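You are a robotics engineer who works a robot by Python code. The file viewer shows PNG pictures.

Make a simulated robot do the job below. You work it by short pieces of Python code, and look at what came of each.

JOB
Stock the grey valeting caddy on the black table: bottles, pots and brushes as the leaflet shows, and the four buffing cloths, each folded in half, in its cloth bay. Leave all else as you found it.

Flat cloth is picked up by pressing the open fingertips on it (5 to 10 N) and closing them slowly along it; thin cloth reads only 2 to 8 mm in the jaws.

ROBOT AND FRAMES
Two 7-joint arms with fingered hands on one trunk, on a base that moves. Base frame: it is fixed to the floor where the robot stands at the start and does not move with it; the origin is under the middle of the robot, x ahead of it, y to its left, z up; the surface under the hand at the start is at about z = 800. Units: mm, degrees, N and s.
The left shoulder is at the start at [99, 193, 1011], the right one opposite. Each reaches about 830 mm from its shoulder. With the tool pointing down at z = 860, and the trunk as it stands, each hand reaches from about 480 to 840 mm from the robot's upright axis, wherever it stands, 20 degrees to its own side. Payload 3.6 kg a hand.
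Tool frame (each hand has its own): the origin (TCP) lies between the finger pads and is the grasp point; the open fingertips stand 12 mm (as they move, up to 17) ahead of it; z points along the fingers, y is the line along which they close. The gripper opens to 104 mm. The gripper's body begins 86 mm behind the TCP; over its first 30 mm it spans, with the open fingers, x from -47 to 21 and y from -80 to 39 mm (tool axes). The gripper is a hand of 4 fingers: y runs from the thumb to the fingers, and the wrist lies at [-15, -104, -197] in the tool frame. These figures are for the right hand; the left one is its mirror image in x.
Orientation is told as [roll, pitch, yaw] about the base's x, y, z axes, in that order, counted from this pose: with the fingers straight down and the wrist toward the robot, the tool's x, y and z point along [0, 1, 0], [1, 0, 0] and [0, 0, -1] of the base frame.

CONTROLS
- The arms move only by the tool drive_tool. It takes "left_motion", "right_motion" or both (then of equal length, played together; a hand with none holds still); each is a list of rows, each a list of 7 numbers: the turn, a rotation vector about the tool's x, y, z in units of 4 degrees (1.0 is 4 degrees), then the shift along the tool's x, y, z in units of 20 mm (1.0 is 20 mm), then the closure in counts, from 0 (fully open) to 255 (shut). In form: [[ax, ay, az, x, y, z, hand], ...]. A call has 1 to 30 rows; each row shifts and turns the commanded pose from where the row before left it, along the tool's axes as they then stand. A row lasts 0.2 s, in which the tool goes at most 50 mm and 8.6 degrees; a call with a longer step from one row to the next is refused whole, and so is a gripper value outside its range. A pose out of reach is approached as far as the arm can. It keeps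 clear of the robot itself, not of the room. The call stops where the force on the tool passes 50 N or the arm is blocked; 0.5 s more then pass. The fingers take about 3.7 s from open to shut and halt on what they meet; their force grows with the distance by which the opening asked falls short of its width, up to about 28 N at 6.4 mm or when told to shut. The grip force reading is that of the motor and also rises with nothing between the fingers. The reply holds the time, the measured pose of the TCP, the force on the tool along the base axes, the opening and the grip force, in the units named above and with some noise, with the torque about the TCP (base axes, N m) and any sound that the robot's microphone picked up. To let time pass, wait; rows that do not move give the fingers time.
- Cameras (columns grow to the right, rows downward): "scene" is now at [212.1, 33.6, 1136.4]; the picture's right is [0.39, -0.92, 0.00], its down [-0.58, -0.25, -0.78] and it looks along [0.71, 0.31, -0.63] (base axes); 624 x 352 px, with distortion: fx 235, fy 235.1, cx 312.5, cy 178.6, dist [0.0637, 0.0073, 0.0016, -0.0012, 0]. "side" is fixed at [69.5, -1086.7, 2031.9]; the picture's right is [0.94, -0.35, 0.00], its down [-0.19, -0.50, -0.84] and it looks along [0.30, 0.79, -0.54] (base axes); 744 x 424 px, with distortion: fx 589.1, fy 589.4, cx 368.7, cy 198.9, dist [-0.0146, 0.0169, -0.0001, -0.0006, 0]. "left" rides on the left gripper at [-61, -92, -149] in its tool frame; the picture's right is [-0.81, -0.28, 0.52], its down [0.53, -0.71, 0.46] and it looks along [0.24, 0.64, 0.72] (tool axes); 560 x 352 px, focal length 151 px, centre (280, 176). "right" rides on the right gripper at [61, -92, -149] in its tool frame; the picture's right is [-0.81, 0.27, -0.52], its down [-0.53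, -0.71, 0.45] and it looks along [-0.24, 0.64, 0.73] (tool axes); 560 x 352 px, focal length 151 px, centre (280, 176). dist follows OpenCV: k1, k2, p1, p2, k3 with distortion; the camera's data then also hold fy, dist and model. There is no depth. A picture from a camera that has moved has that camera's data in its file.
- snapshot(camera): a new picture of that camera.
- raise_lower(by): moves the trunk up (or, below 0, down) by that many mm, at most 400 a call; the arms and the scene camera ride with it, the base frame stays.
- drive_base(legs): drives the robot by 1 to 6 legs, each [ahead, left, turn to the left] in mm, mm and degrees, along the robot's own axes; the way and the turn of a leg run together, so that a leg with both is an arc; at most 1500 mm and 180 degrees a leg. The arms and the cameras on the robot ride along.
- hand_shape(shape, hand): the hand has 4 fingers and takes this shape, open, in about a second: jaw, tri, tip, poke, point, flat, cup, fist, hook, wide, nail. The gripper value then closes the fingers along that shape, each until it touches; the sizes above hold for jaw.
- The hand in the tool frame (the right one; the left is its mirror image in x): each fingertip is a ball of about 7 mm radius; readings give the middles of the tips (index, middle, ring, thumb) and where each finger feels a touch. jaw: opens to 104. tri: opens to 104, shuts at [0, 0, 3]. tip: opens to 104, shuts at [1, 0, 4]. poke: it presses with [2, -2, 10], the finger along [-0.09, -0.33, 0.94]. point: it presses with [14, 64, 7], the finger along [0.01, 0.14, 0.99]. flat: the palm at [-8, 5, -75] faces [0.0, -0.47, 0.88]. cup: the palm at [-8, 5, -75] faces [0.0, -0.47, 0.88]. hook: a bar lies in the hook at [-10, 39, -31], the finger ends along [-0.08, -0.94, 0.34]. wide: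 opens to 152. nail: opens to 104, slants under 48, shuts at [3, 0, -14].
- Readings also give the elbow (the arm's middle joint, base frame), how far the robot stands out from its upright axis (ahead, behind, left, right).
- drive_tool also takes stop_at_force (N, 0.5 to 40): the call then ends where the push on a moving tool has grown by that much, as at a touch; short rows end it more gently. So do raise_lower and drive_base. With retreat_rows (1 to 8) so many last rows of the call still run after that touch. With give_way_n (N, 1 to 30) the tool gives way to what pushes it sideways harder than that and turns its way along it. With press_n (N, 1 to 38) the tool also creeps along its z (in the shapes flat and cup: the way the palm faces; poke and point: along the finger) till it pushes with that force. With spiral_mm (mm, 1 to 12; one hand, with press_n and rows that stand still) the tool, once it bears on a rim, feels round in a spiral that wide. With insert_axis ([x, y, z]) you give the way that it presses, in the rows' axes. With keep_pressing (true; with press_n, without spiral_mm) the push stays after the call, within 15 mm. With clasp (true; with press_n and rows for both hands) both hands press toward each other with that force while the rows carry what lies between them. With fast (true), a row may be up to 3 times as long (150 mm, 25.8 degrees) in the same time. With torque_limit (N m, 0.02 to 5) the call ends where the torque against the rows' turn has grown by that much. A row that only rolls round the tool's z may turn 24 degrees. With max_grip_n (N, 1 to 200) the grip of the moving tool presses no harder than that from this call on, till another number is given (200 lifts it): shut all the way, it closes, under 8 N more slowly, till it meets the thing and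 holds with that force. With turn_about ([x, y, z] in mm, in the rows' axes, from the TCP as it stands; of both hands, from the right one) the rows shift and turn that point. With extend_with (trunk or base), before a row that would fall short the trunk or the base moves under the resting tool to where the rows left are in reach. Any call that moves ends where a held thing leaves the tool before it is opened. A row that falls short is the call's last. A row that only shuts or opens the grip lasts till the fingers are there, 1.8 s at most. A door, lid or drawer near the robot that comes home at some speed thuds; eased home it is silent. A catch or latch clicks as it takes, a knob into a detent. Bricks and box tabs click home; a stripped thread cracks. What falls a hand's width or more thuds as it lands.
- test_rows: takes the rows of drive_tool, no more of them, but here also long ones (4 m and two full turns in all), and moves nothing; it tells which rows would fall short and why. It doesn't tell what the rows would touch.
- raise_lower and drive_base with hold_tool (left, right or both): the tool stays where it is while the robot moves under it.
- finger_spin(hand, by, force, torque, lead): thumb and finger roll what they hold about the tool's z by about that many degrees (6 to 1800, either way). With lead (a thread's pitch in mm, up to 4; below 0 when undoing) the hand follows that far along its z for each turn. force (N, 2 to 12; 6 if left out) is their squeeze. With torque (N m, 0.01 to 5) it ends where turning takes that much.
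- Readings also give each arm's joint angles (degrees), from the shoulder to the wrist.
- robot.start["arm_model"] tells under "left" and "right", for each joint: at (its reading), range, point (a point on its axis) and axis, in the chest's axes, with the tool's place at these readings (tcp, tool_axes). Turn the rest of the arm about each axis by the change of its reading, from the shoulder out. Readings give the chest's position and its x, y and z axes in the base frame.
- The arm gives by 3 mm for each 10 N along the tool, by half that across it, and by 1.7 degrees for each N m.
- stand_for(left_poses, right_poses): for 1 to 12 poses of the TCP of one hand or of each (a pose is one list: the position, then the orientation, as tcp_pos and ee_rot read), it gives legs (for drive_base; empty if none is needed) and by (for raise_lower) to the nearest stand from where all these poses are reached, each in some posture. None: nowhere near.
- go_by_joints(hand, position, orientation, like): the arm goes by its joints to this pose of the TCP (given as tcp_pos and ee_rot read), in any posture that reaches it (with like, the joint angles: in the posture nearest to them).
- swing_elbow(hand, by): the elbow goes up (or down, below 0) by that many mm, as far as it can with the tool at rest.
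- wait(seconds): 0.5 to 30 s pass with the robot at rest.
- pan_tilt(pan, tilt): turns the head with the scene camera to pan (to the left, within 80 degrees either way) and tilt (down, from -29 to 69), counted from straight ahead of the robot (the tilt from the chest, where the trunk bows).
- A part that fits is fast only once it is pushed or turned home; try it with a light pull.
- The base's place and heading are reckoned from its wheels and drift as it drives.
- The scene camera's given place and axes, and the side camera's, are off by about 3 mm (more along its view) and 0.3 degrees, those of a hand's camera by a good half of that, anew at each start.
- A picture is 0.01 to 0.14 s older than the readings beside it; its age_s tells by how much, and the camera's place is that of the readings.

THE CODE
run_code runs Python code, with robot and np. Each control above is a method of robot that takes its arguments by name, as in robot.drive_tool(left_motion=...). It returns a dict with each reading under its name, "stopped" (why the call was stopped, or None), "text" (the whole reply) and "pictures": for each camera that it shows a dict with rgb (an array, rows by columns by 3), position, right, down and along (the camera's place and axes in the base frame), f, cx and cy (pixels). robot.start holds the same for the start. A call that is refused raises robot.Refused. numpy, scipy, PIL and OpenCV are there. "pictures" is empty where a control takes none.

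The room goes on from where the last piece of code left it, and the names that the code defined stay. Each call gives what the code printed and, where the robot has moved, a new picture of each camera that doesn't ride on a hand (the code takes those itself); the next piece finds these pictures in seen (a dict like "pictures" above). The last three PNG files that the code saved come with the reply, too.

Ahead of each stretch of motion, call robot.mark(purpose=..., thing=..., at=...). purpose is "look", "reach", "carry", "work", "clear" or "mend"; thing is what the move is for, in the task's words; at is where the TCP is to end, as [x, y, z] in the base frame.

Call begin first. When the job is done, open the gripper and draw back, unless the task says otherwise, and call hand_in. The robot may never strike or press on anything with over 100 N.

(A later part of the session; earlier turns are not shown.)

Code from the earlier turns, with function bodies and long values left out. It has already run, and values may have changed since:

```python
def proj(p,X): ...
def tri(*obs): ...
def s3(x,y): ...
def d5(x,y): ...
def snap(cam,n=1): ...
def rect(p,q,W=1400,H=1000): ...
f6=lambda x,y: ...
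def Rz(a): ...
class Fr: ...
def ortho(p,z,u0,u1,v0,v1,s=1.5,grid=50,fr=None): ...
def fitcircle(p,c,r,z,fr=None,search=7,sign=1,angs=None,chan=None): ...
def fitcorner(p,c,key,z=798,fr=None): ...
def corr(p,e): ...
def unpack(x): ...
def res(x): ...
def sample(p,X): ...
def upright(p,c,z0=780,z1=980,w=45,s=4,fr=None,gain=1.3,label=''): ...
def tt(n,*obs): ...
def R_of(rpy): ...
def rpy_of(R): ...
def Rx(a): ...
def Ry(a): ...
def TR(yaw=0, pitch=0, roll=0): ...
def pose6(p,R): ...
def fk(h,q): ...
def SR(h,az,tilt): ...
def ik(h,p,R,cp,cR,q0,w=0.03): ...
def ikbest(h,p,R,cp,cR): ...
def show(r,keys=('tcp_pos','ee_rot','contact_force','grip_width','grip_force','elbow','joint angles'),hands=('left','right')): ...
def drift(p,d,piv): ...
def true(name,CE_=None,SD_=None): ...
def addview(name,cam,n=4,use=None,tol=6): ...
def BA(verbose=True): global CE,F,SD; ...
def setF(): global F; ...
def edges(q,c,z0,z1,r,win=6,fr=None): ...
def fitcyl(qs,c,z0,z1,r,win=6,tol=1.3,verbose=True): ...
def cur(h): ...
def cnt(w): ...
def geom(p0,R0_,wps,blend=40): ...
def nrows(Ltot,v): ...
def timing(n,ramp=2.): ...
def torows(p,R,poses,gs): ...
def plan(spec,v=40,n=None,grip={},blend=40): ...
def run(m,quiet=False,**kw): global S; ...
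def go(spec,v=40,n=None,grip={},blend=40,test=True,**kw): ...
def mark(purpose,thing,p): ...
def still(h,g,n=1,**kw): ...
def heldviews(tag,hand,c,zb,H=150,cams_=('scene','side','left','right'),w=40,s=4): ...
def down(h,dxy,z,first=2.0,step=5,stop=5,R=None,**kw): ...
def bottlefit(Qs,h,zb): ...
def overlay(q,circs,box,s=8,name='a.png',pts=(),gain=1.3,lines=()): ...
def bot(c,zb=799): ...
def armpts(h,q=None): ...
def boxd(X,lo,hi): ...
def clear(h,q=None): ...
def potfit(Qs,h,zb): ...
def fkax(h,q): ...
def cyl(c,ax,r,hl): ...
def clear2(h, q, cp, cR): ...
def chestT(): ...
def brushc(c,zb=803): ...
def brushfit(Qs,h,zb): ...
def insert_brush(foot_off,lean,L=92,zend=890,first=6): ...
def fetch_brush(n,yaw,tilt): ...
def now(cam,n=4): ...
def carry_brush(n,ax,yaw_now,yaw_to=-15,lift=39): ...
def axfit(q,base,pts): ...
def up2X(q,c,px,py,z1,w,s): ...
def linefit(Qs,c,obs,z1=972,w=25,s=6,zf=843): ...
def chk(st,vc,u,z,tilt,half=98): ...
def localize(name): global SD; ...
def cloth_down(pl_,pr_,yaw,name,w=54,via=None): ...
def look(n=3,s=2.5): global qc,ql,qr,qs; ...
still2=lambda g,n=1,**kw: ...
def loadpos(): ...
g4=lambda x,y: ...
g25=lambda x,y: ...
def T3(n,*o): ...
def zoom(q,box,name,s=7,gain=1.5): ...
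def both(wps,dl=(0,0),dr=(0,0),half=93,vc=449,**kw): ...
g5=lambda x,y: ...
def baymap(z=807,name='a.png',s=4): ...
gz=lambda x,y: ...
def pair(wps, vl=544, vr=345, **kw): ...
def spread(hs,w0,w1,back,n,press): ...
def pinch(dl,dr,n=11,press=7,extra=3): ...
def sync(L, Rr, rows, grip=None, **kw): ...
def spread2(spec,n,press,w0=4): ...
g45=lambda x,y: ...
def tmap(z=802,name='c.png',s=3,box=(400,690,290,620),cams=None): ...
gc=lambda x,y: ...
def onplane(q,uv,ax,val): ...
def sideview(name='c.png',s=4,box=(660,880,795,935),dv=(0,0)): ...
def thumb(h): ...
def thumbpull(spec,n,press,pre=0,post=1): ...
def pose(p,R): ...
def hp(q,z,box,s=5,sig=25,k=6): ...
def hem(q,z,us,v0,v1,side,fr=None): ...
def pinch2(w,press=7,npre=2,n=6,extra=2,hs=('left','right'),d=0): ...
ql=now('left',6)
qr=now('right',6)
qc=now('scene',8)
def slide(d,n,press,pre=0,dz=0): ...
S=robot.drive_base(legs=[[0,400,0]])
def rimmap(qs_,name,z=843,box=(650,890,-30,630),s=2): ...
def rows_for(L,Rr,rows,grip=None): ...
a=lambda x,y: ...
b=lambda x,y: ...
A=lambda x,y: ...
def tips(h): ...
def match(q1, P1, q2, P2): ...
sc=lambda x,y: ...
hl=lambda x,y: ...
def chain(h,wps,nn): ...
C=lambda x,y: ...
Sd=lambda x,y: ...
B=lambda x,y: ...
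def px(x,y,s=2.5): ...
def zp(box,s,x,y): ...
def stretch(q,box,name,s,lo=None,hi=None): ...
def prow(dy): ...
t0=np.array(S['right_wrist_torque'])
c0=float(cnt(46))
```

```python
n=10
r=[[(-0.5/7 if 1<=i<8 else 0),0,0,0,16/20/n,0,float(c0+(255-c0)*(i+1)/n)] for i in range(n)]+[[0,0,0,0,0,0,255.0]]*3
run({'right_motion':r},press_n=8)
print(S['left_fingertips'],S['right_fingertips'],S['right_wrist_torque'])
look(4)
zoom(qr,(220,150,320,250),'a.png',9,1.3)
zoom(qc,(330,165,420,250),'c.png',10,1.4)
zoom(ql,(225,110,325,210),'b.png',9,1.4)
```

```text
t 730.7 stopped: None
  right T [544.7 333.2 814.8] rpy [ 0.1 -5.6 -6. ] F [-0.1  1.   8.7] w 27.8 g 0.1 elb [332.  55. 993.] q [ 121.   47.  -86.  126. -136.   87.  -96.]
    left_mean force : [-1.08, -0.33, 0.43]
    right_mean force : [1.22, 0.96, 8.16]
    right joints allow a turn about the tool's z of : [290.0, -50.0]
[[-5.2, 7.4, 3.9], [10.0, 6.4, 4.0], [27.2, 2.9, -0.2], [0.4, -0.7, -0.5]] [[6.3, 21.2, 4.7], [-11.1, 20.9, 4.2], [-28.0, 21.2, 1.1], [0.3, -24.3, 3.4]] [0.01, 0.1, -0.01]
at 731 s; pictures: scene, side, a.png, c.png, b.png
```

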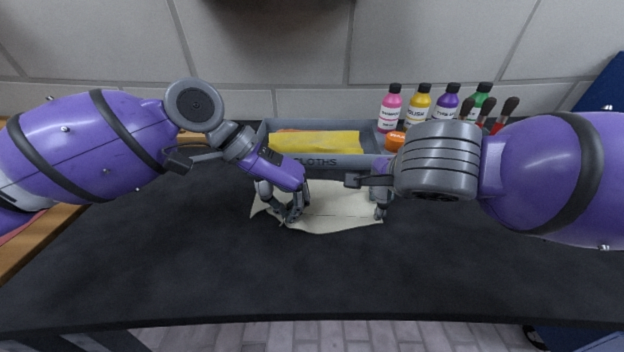

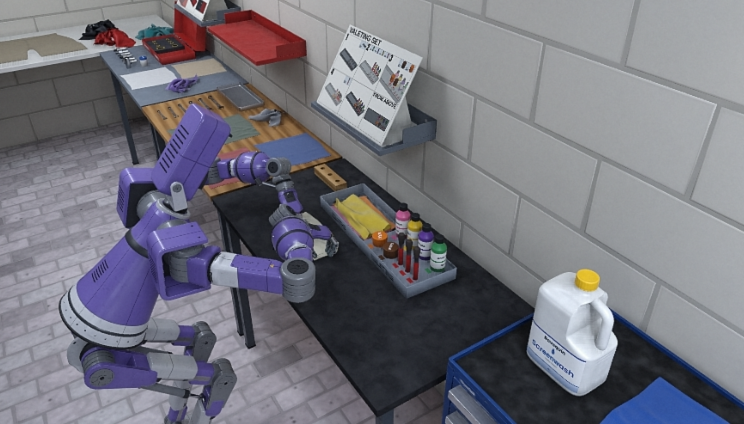

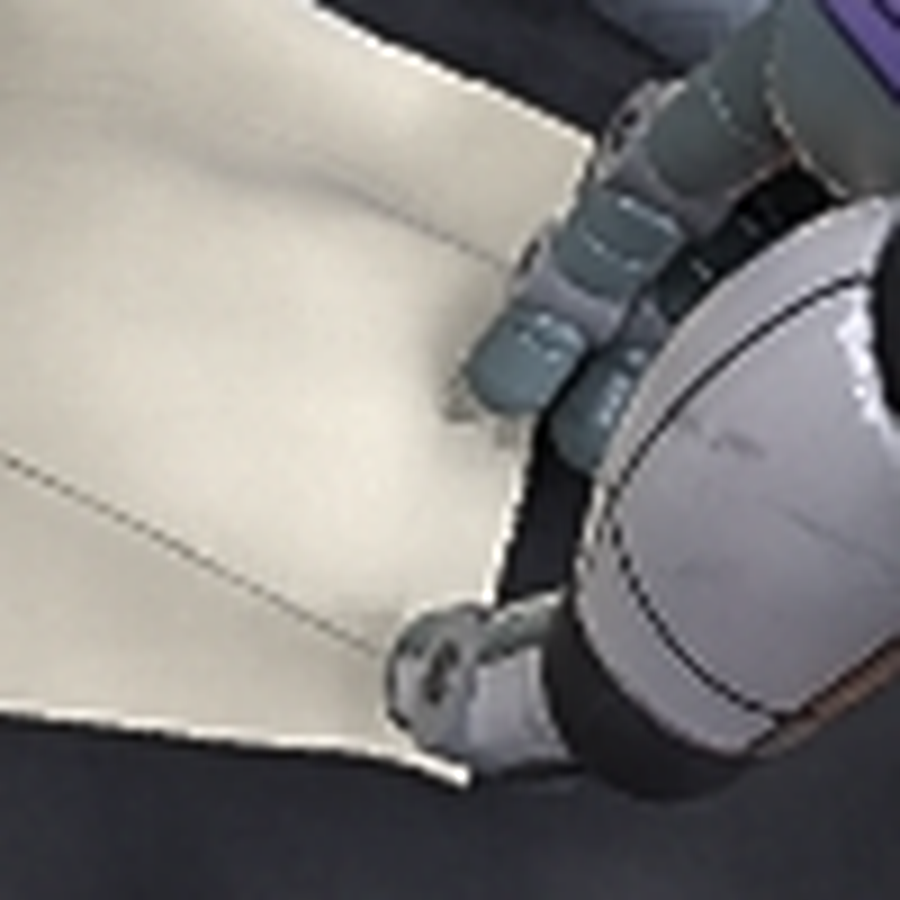

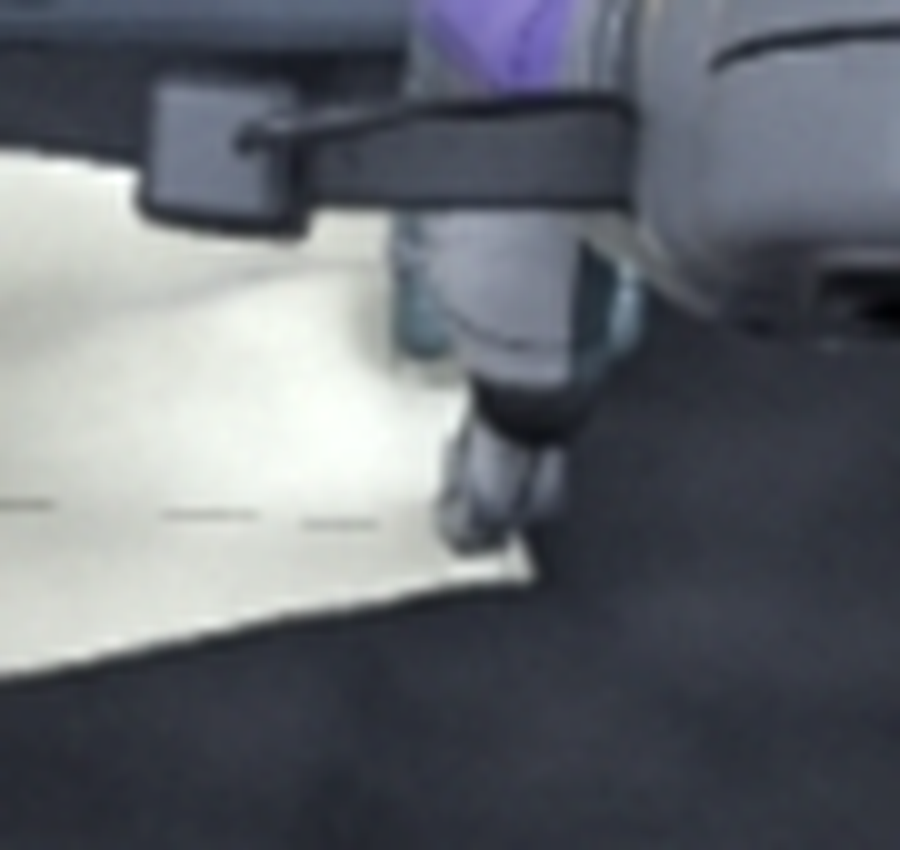

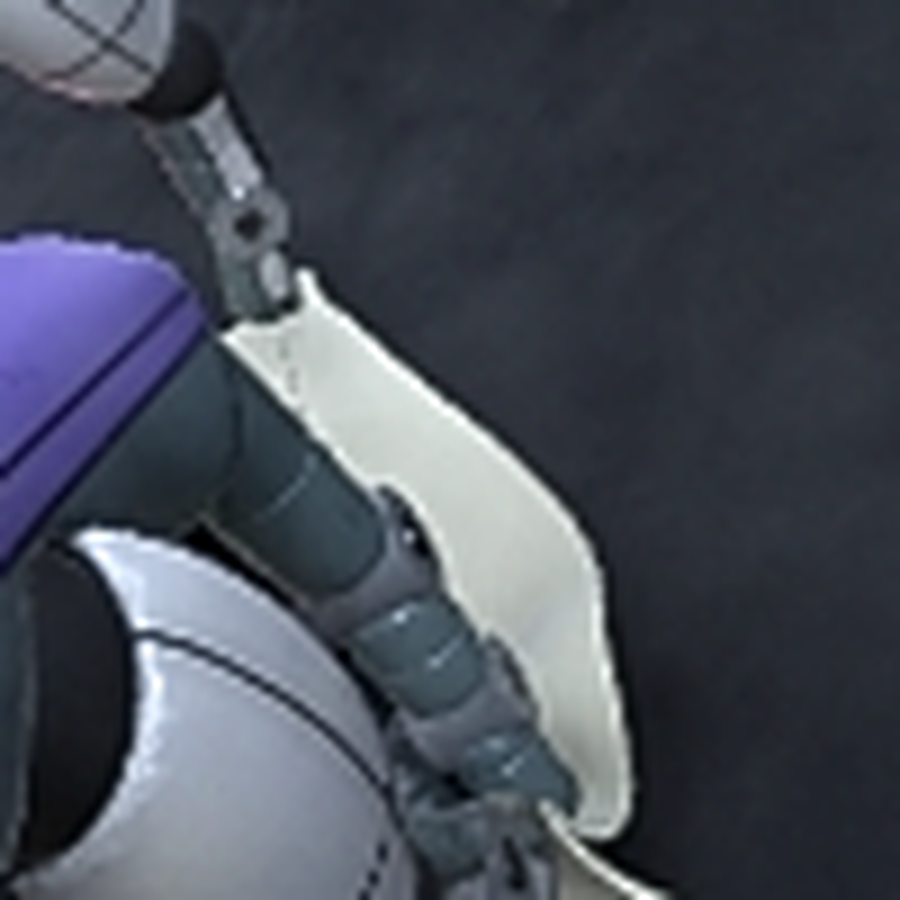

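```python
s=robot.snapshot(camera='right'); print(s['text'][:1200])
look(4)
zoom(qr,(220,150,320,250),'a.png',9,1.3)
zoom(qc,(330,165,420,250),'c.png',10,1.4)
zoom(ql,(225,110,325,210),'b.png',9,1.4)
```

```text
taken
at 731 s; pictures: a.png, c.png, b.png
```

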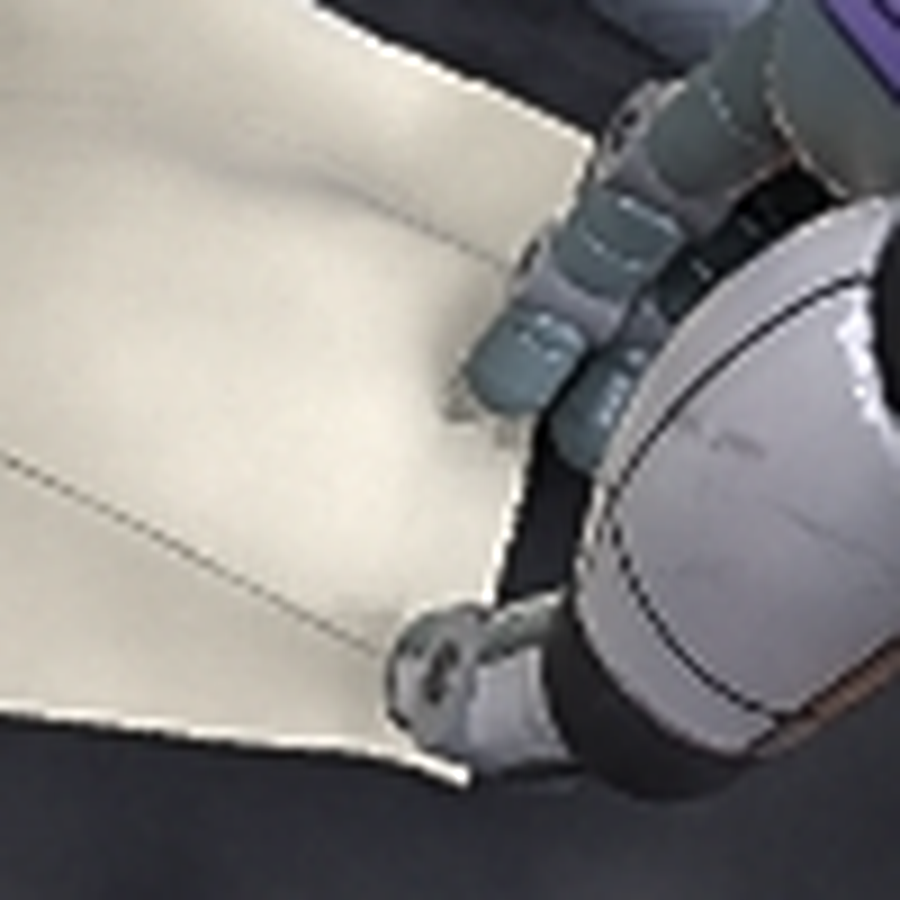

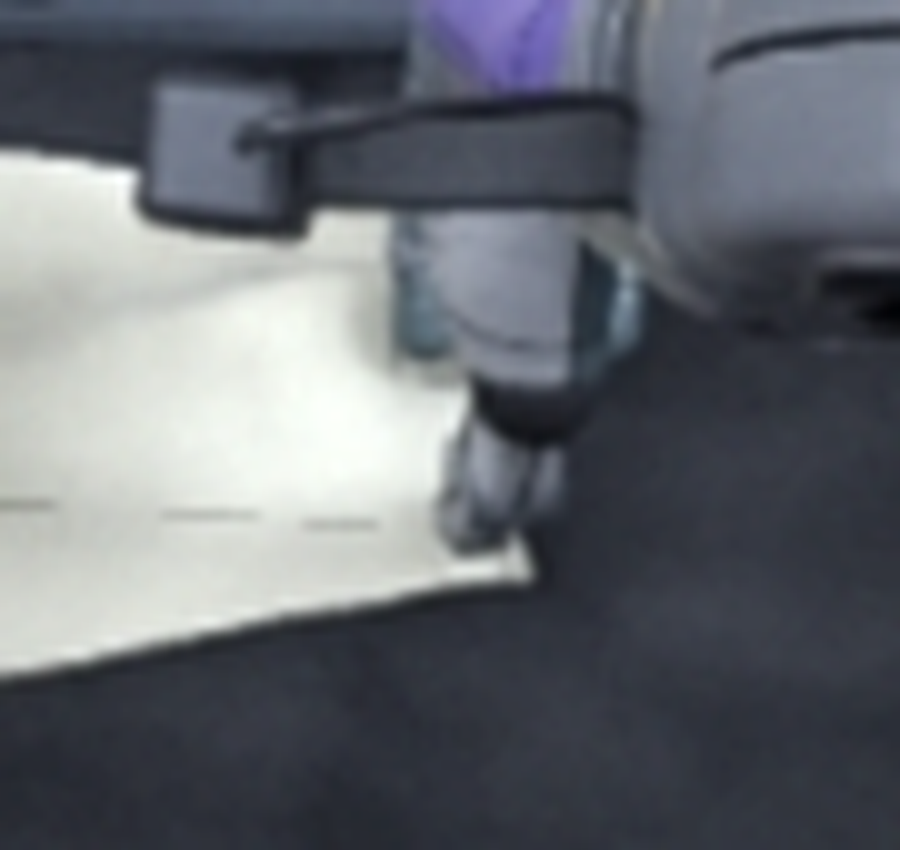

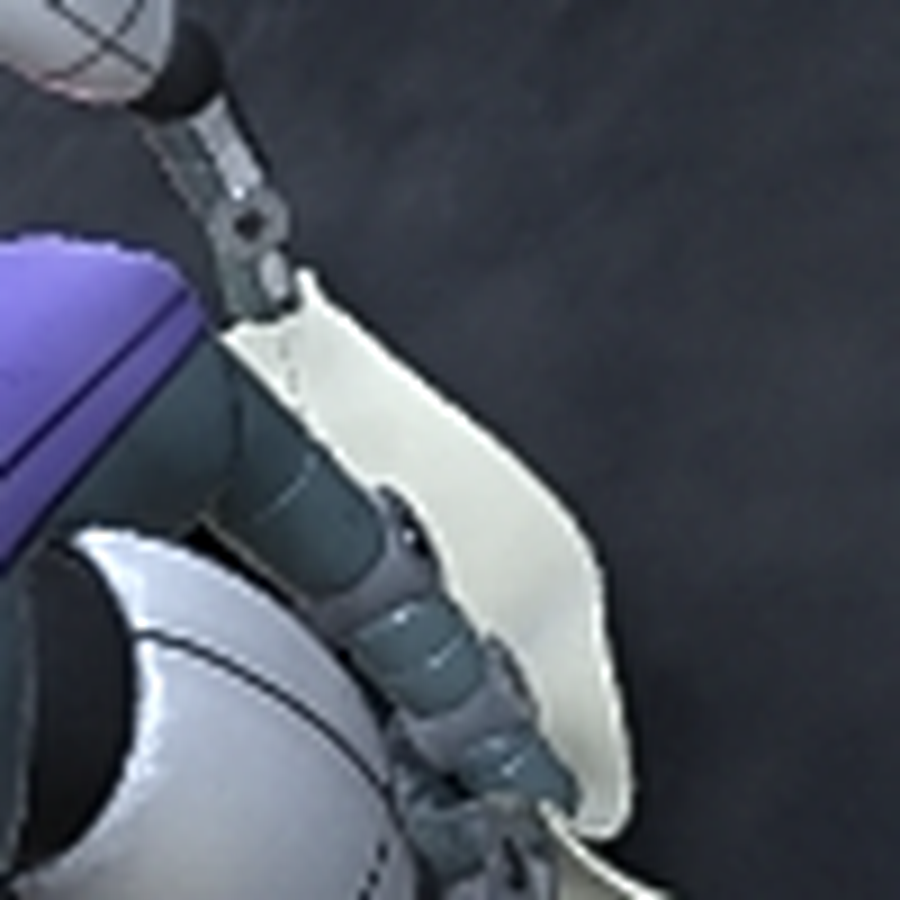

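```python
mark('mend','white buffing cloth',(561,331,814))
n=8; ca=float(cnt(27.8)); cb=float(cnt(66))
r=[[2.9/4/n,0,0,0,16.7/20/n,2.0/20/n,ca+(cb-ca)*(i+1)/n] for i in range(n)]+[[0,0,0,0,0,0,cb]]
run({'right_motion':r})
print(S['right_fingertips'],S['right_wrist_torque']); print(tips('right'))
look(8)
zoom(qr,(220,140,330,260),'a.png',8,1.3)
stretch(qr,(220,140,330,260),'b.png',8,140,190)
tmap(800,'c.png',5,box=(470,650,290,440))
```

```text
t 733.0 stopped: None
  right T [559.7 331.2 813.3] rpy [ 0.2 -2.5 -5.7] F [-5.5  0.3  7.6] w 59.7 g 10.6 elb [336.  60. 994.] q [ 122.   46.  -85.  120. -132.   85. -100.]
    right joints allow a turn about the tool's z of : [300.0, -50.0]
[[6.5, 32.7, 3.0], [-11.0, 36.2, 3.6], [-26.4, 34.9, 0.4], [0.7, -39.6, 2.3]] [0.02, 0.33, 0.06]
[[593.  334.4 811.8]
 [594.7 316.6 811.2]
 [591.7 301.4 814.3]
 [520.5 335.8 809.3]]
at 733 s; pictures: scene, side, a.png, b.png, c.png
```

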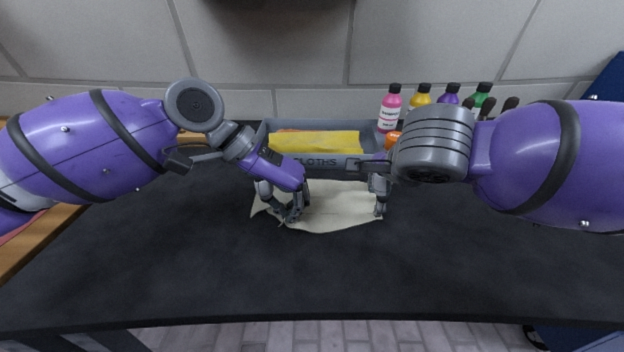

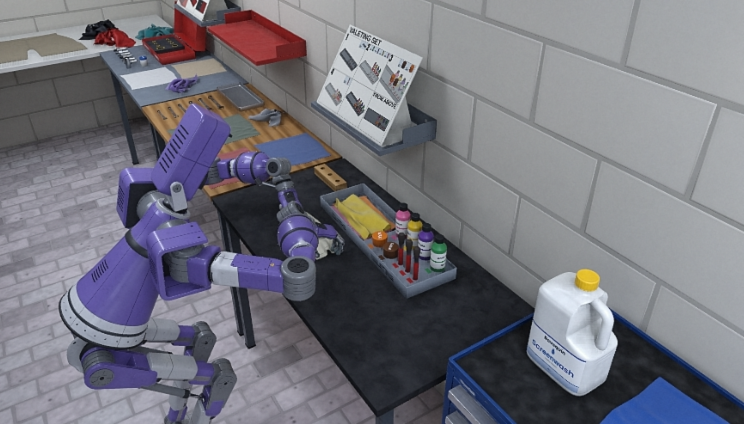

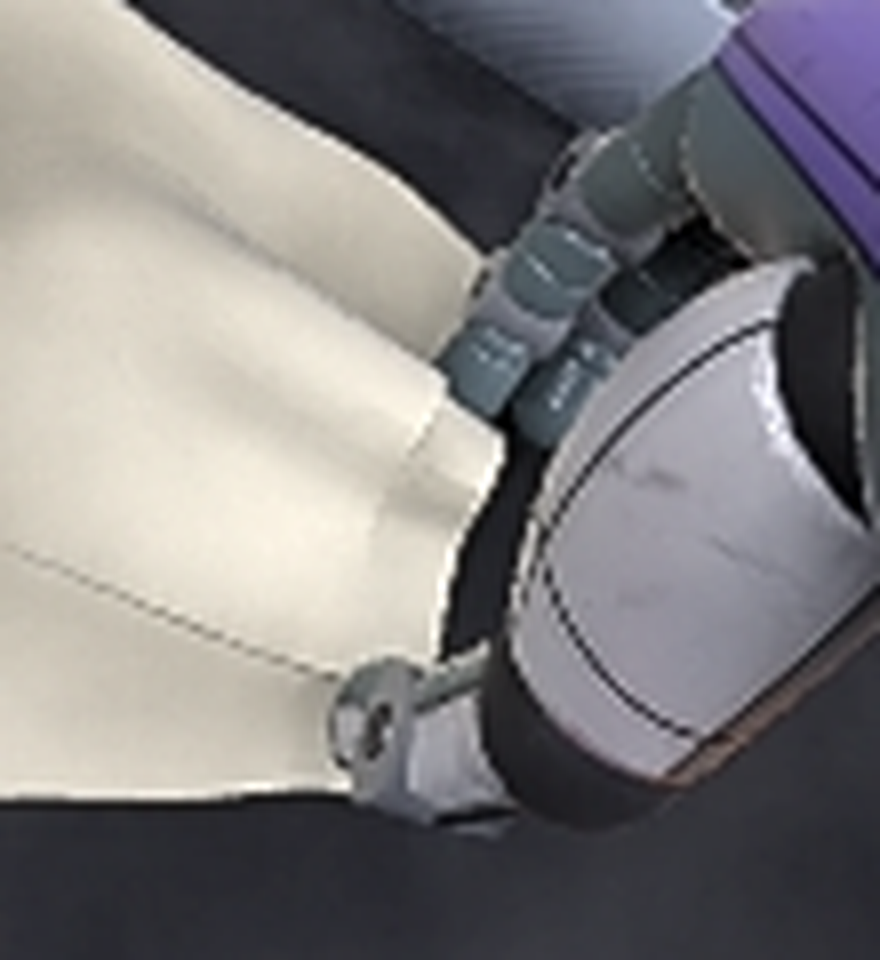

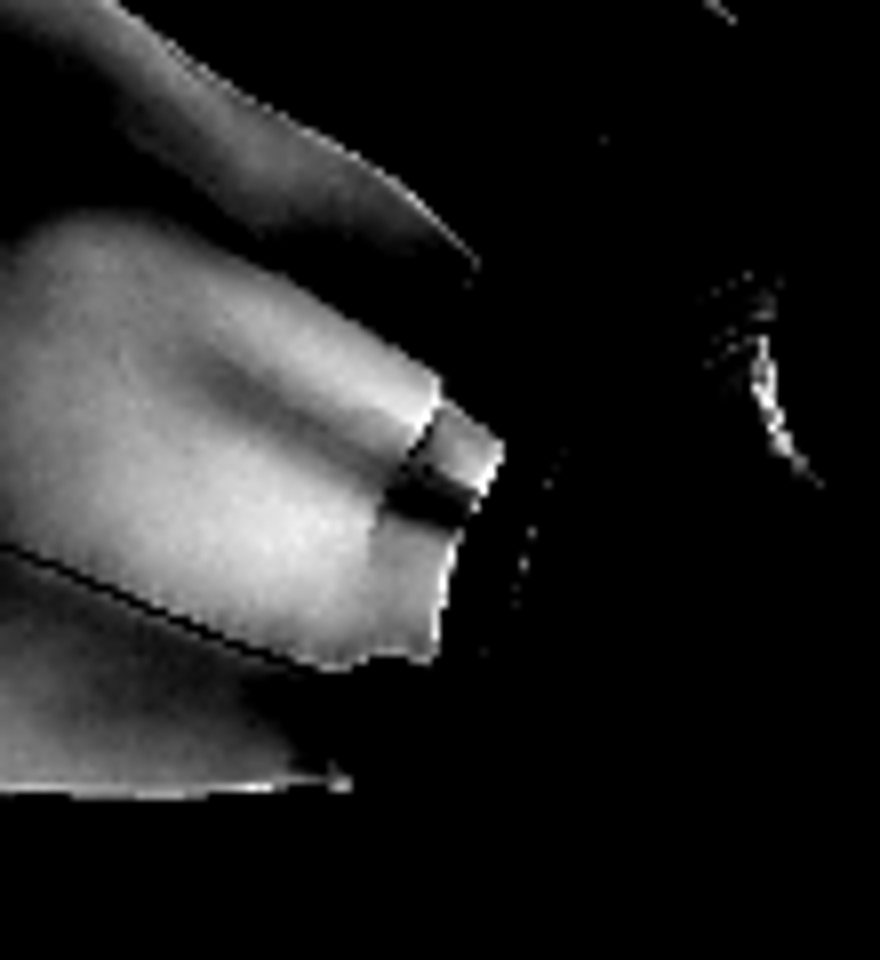

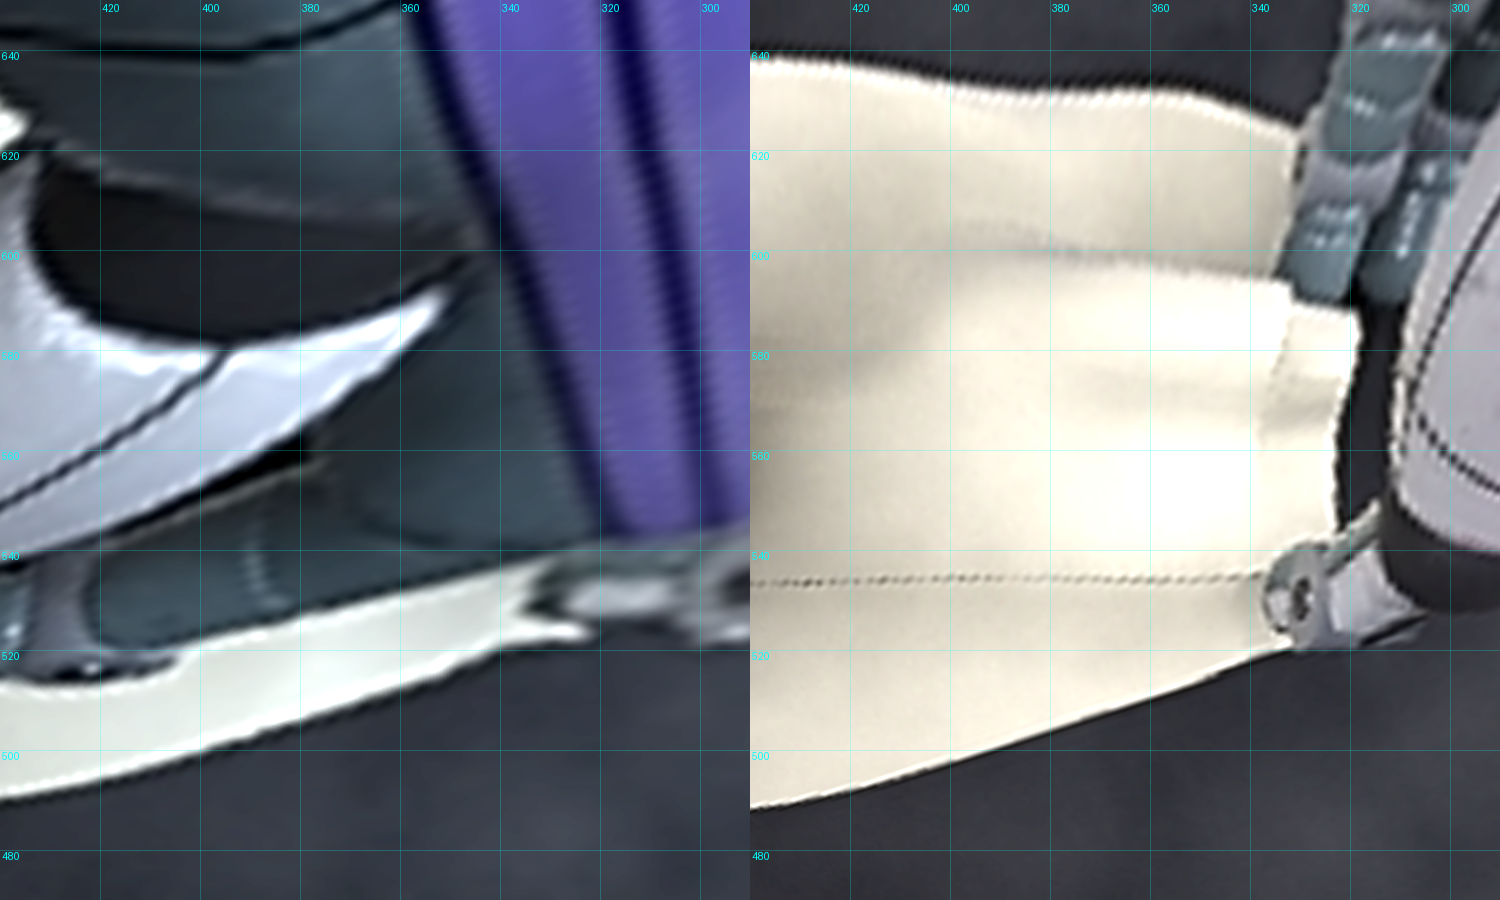

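```python
mark('mend','white buffing cloth',(542,342,828))
go({'right':[((558,332,830),TR(0,-3),5),((542,342,829),TR(35,-4.2),0)]},n=9,grip={'right':cnt(22)})
print(tips('right'))
look(8)
stretch(qr,(210,140,330,260),'a.png',8,135,185)
tmap(800,'c.png',5,box=(470,650,290,440))
```

```text
t 735.7 stopped: stopped in row 9 (right hand): the held thing left the tool; the commanded pose is now the measured one
  right T [543.7 341.2 826.1] rpy [-0.3 -4.3 34.7] F [ 0.1 -0.2 -0.3] w 15.7 g 0.0 elb [ 296.   20. 1002.] q [ 122.   57.  -85.  120. -113.   57. -146.]
    right joints allow a turn about the tool's z of : [330.0, -10.0]
    stopped in row 9 (right hand) : the held thing left the tool; the commanded pose is now the measured one
[[554.6 356.8 823.6]
 [564.7 342.2 823.1]
 [571.2 326.4 827.2]
 [530.  331.7 822.1]]
at 736 s; pictures: scene, side, b.png, a.png, c.png
```

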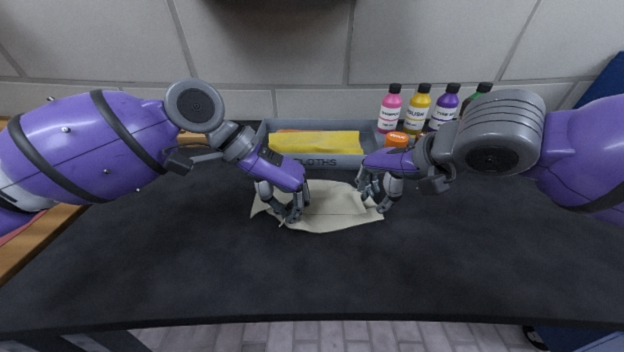

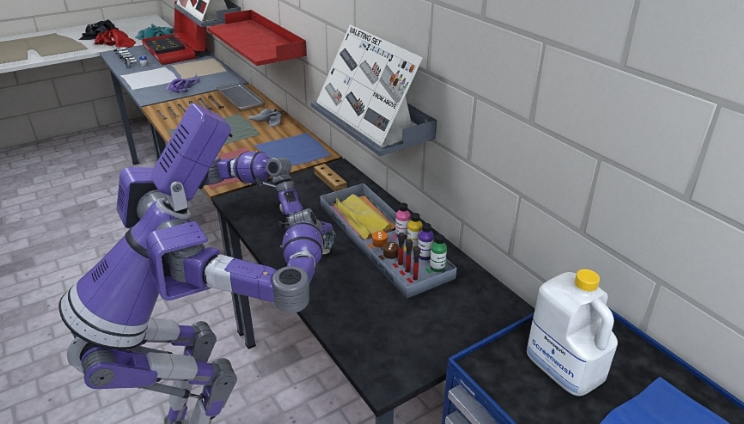

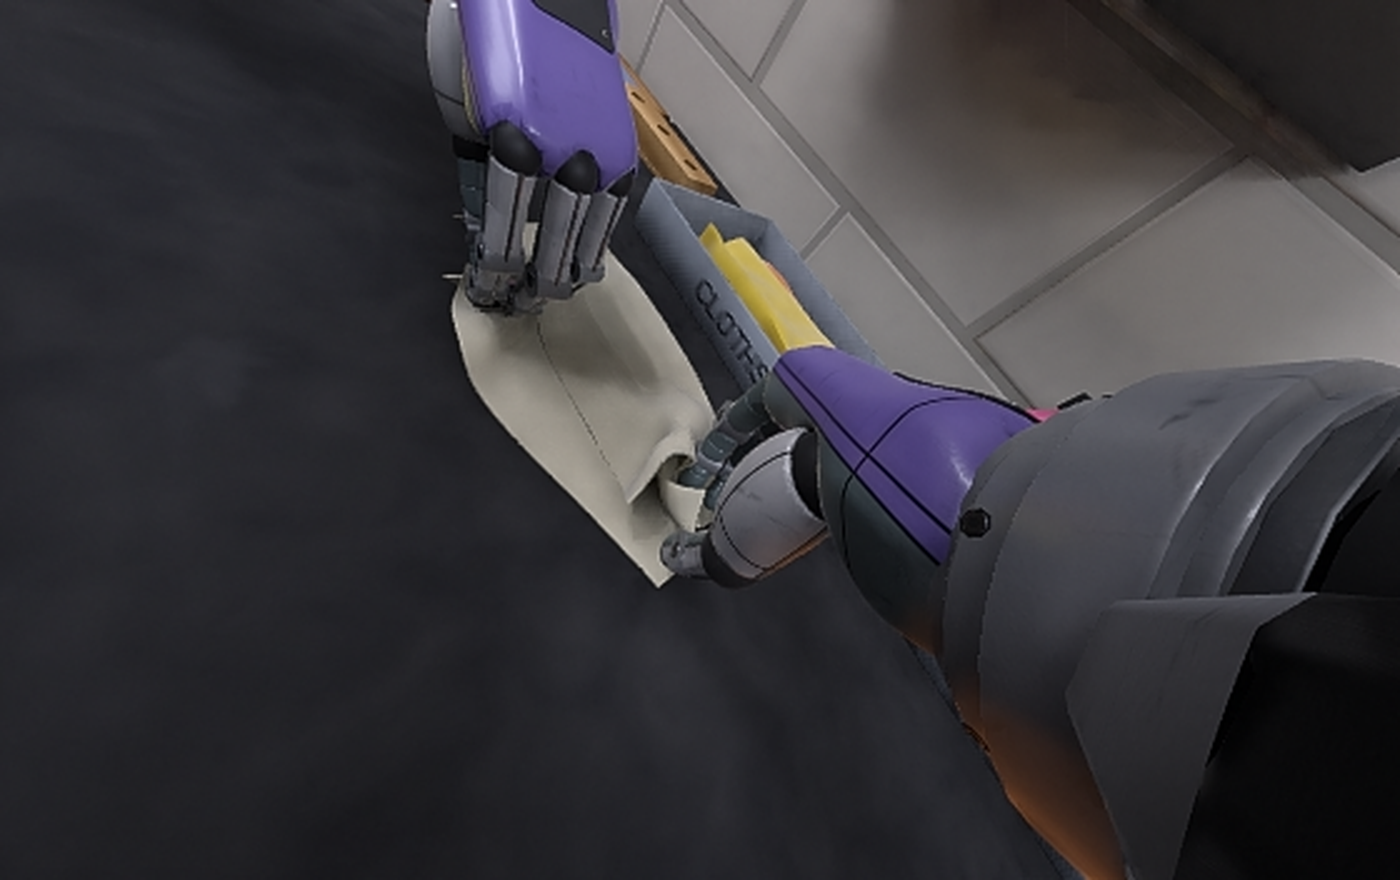

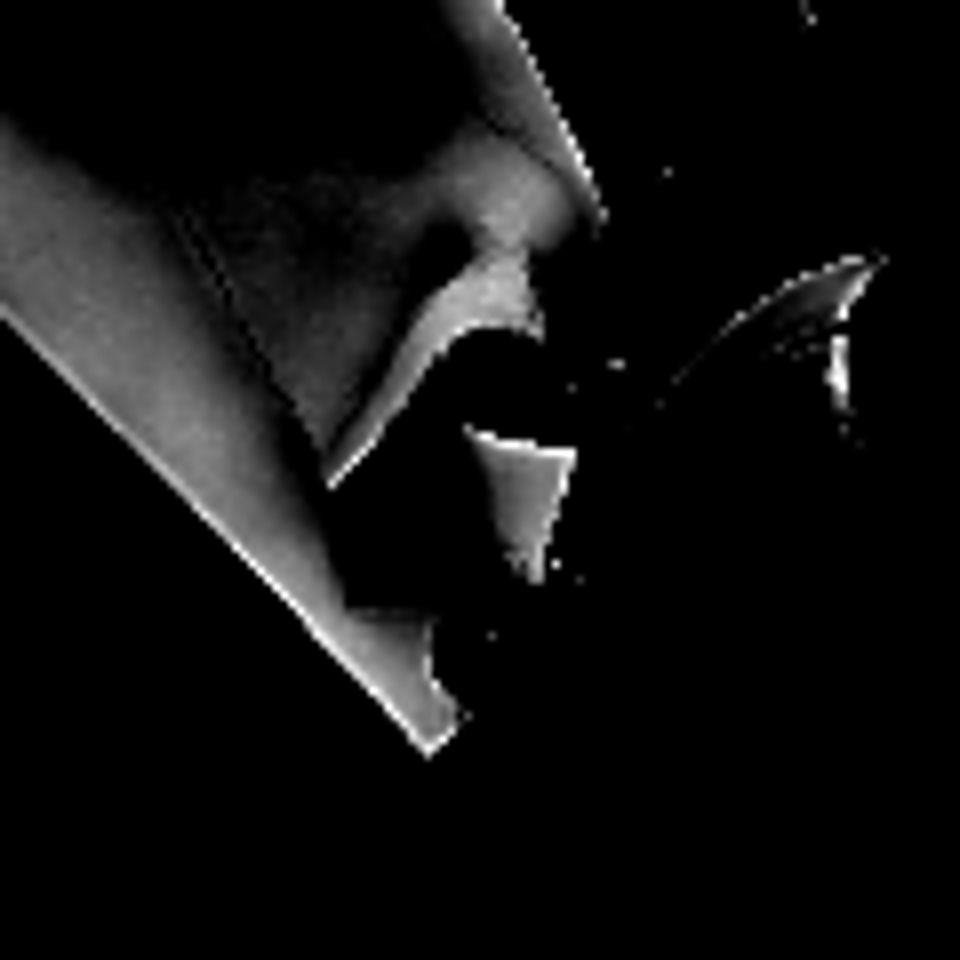

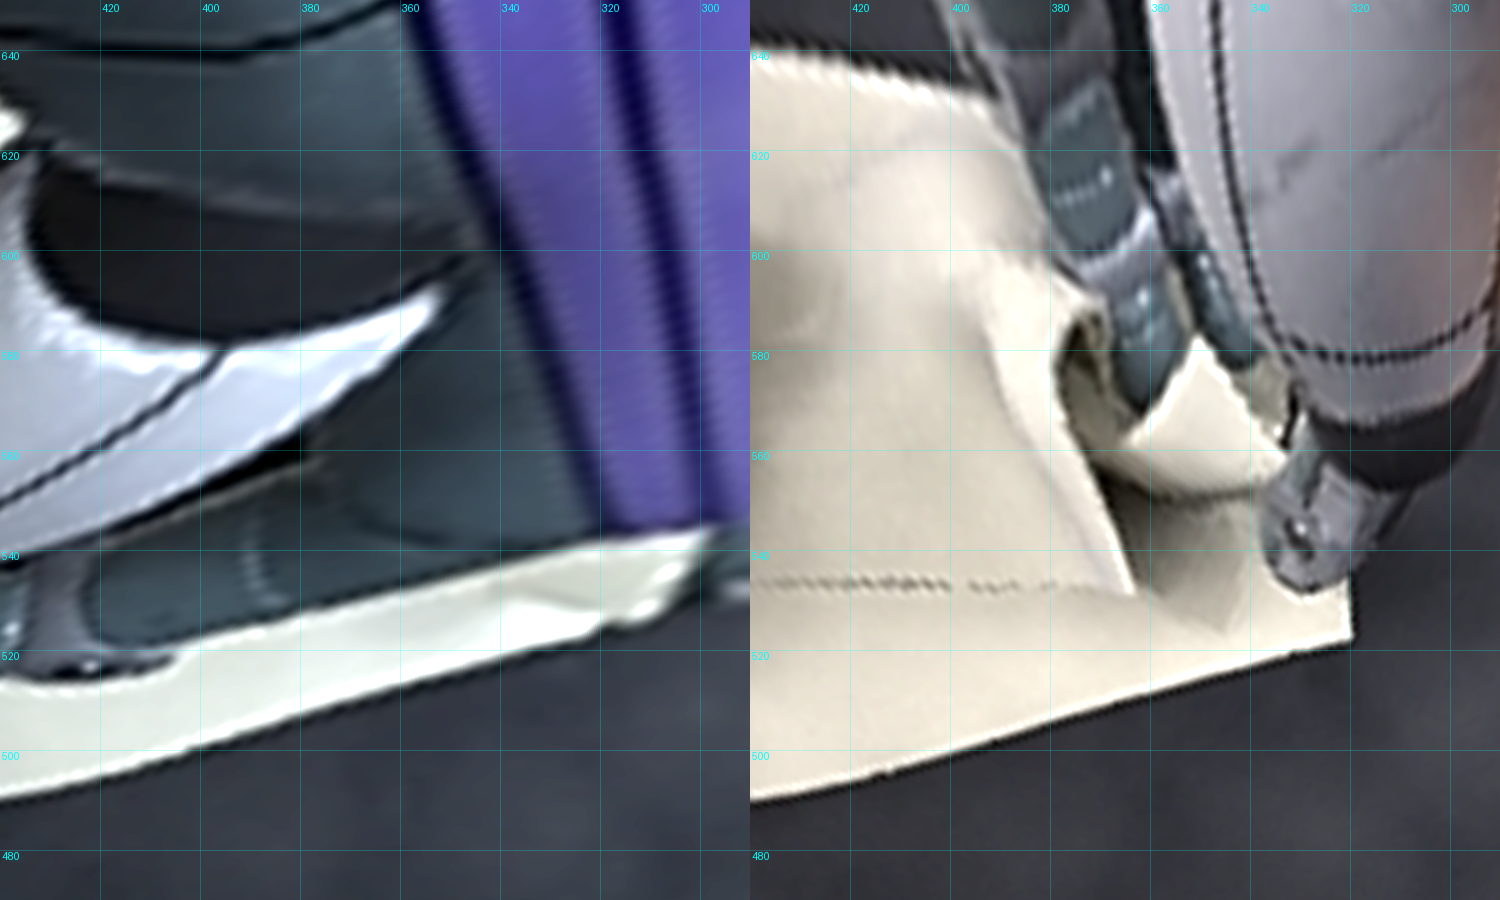

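```python
look(8)
zoom(qr,(235,160,315,245),'a.png',12,1.35)
zoom(qc,(345,175,410,235),'c.png',16,1.4)
zoom(ql,(215,95,315,185),'b.png',10,1.4)
```

```text
at 736 s; pictures: a.png, c.png, b.png
```

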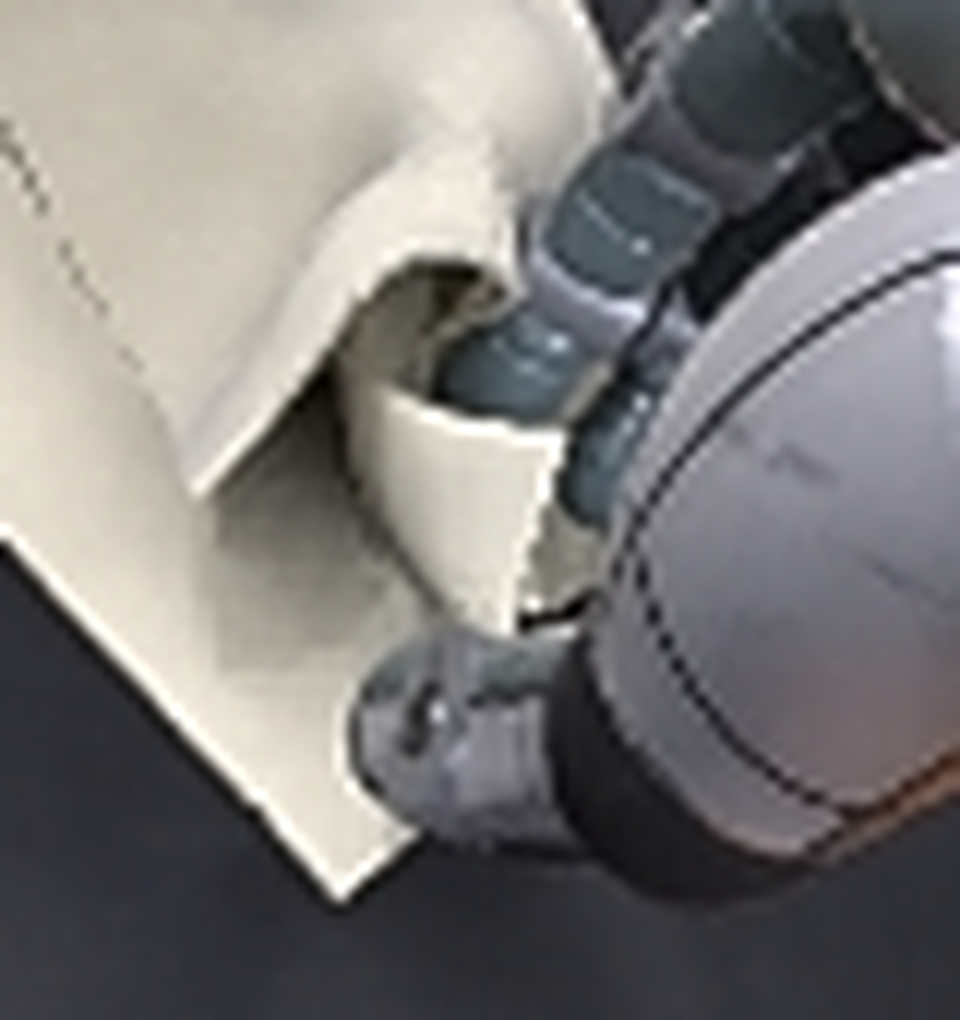

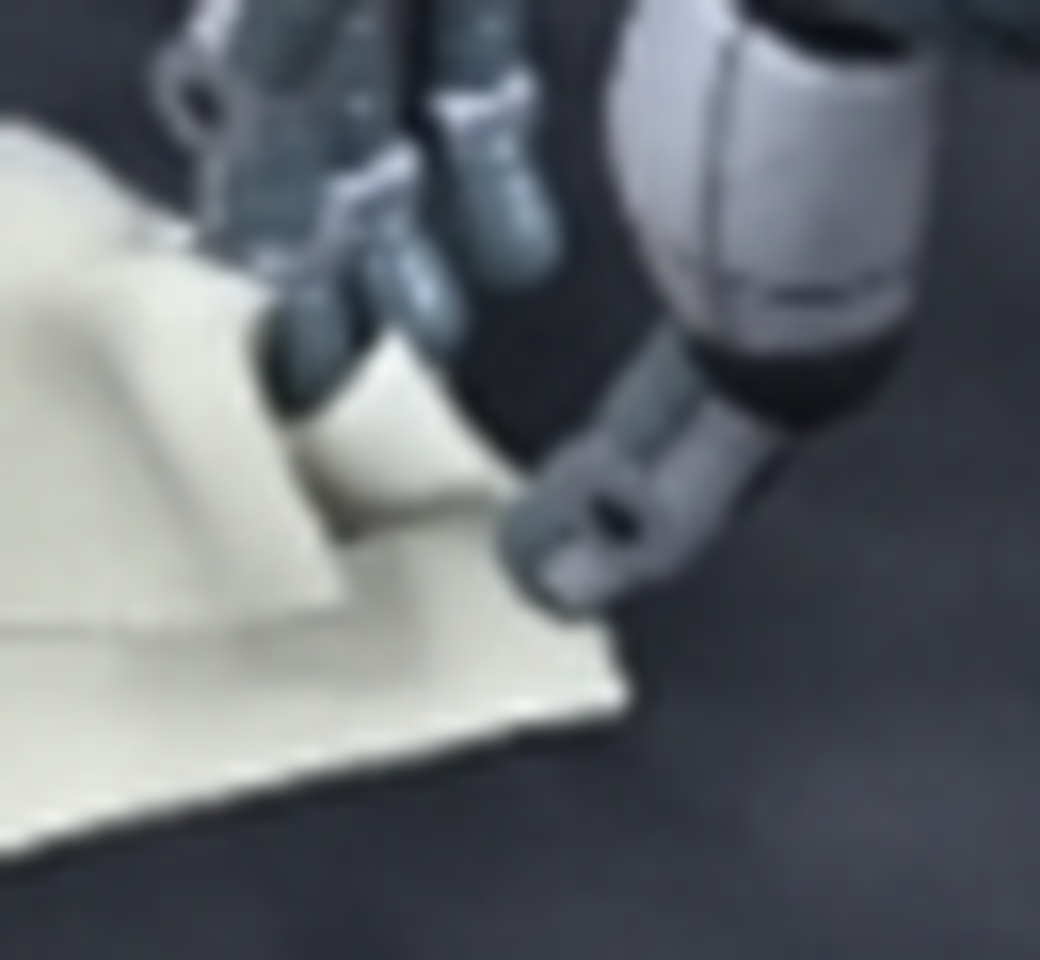

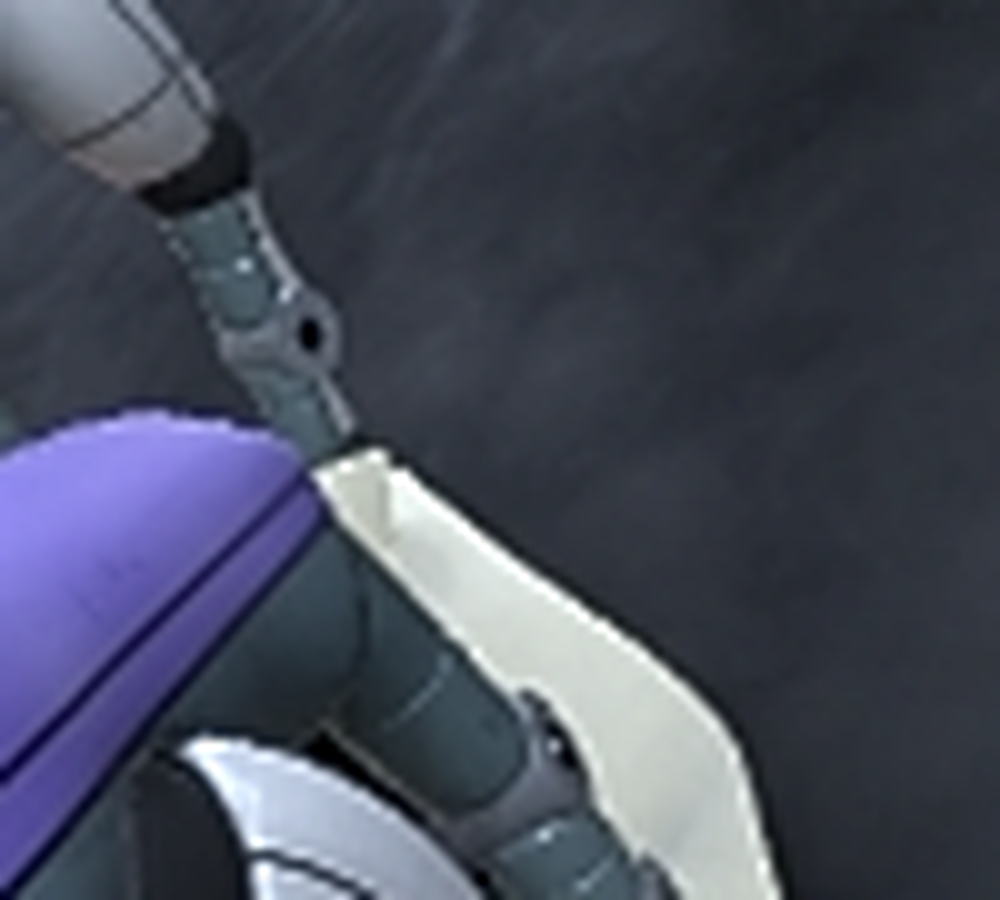

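```python
def bythumb(p,yaw,pitch,w):
    R=TR(yaw,pitch); t=np.array([-0.8,-(w/2+8),3.5])
    return np.array(p,float)-R@t, R
print(np.round(TR(0,0),2), np.round(cur('right')[1],2))
p1,R1=bythumb((529,330,819),25,-13,40); p2,R2=bythumb((528,329,811),16,-18,50)
print(p1,p2)
mark('mend','white buffing cloth',tuple(p2))
go({'right':[(tuple(p1),R1,5),(tuple(p2),R2,0)]},n=8,grip={'right':cnt(50)})
print(tips('right'))
look(6)
stretch(qr,(210,130,330,260),'a.png',8,100,185)
zoom(qc,(345,165,420,235),'b.png',14,1.4)
tmap(800,'c.png',5,box=(470,650,290,440))
```

```text
[[ 0.  1.  0.]
 [ 1.  0.  0.]
 [ 0.  0. -1.]] [[-0.6  0.8  0.1]
 [ 0.8  0.6  0. ]
 [-0.   0.1 -1. ]]
[552.7 341.9 828.7] [556.9 338.1 824.5]
t 738.0 stopped: None
  right T [556.9 338.3 824.8] rpy [ -0.1 -17.9  16. ] F [ 0.1 -0.3 -0.3] w 48.7 g 0.0 elb [287.  16. 975.] q [ 114.   58.  -82.  130. -146.   64. -113.]
    right joints allow a turn about the tool's z of : [310.0, -40.0]
[[585.4 352.6 831. ]
 [590.5 336.4 830.6]
 [594.5 320.  834.2]
 [528.3 329.  811.4]]
at 738 s; pictures: scene, side, a.png, b.png, c.png
```

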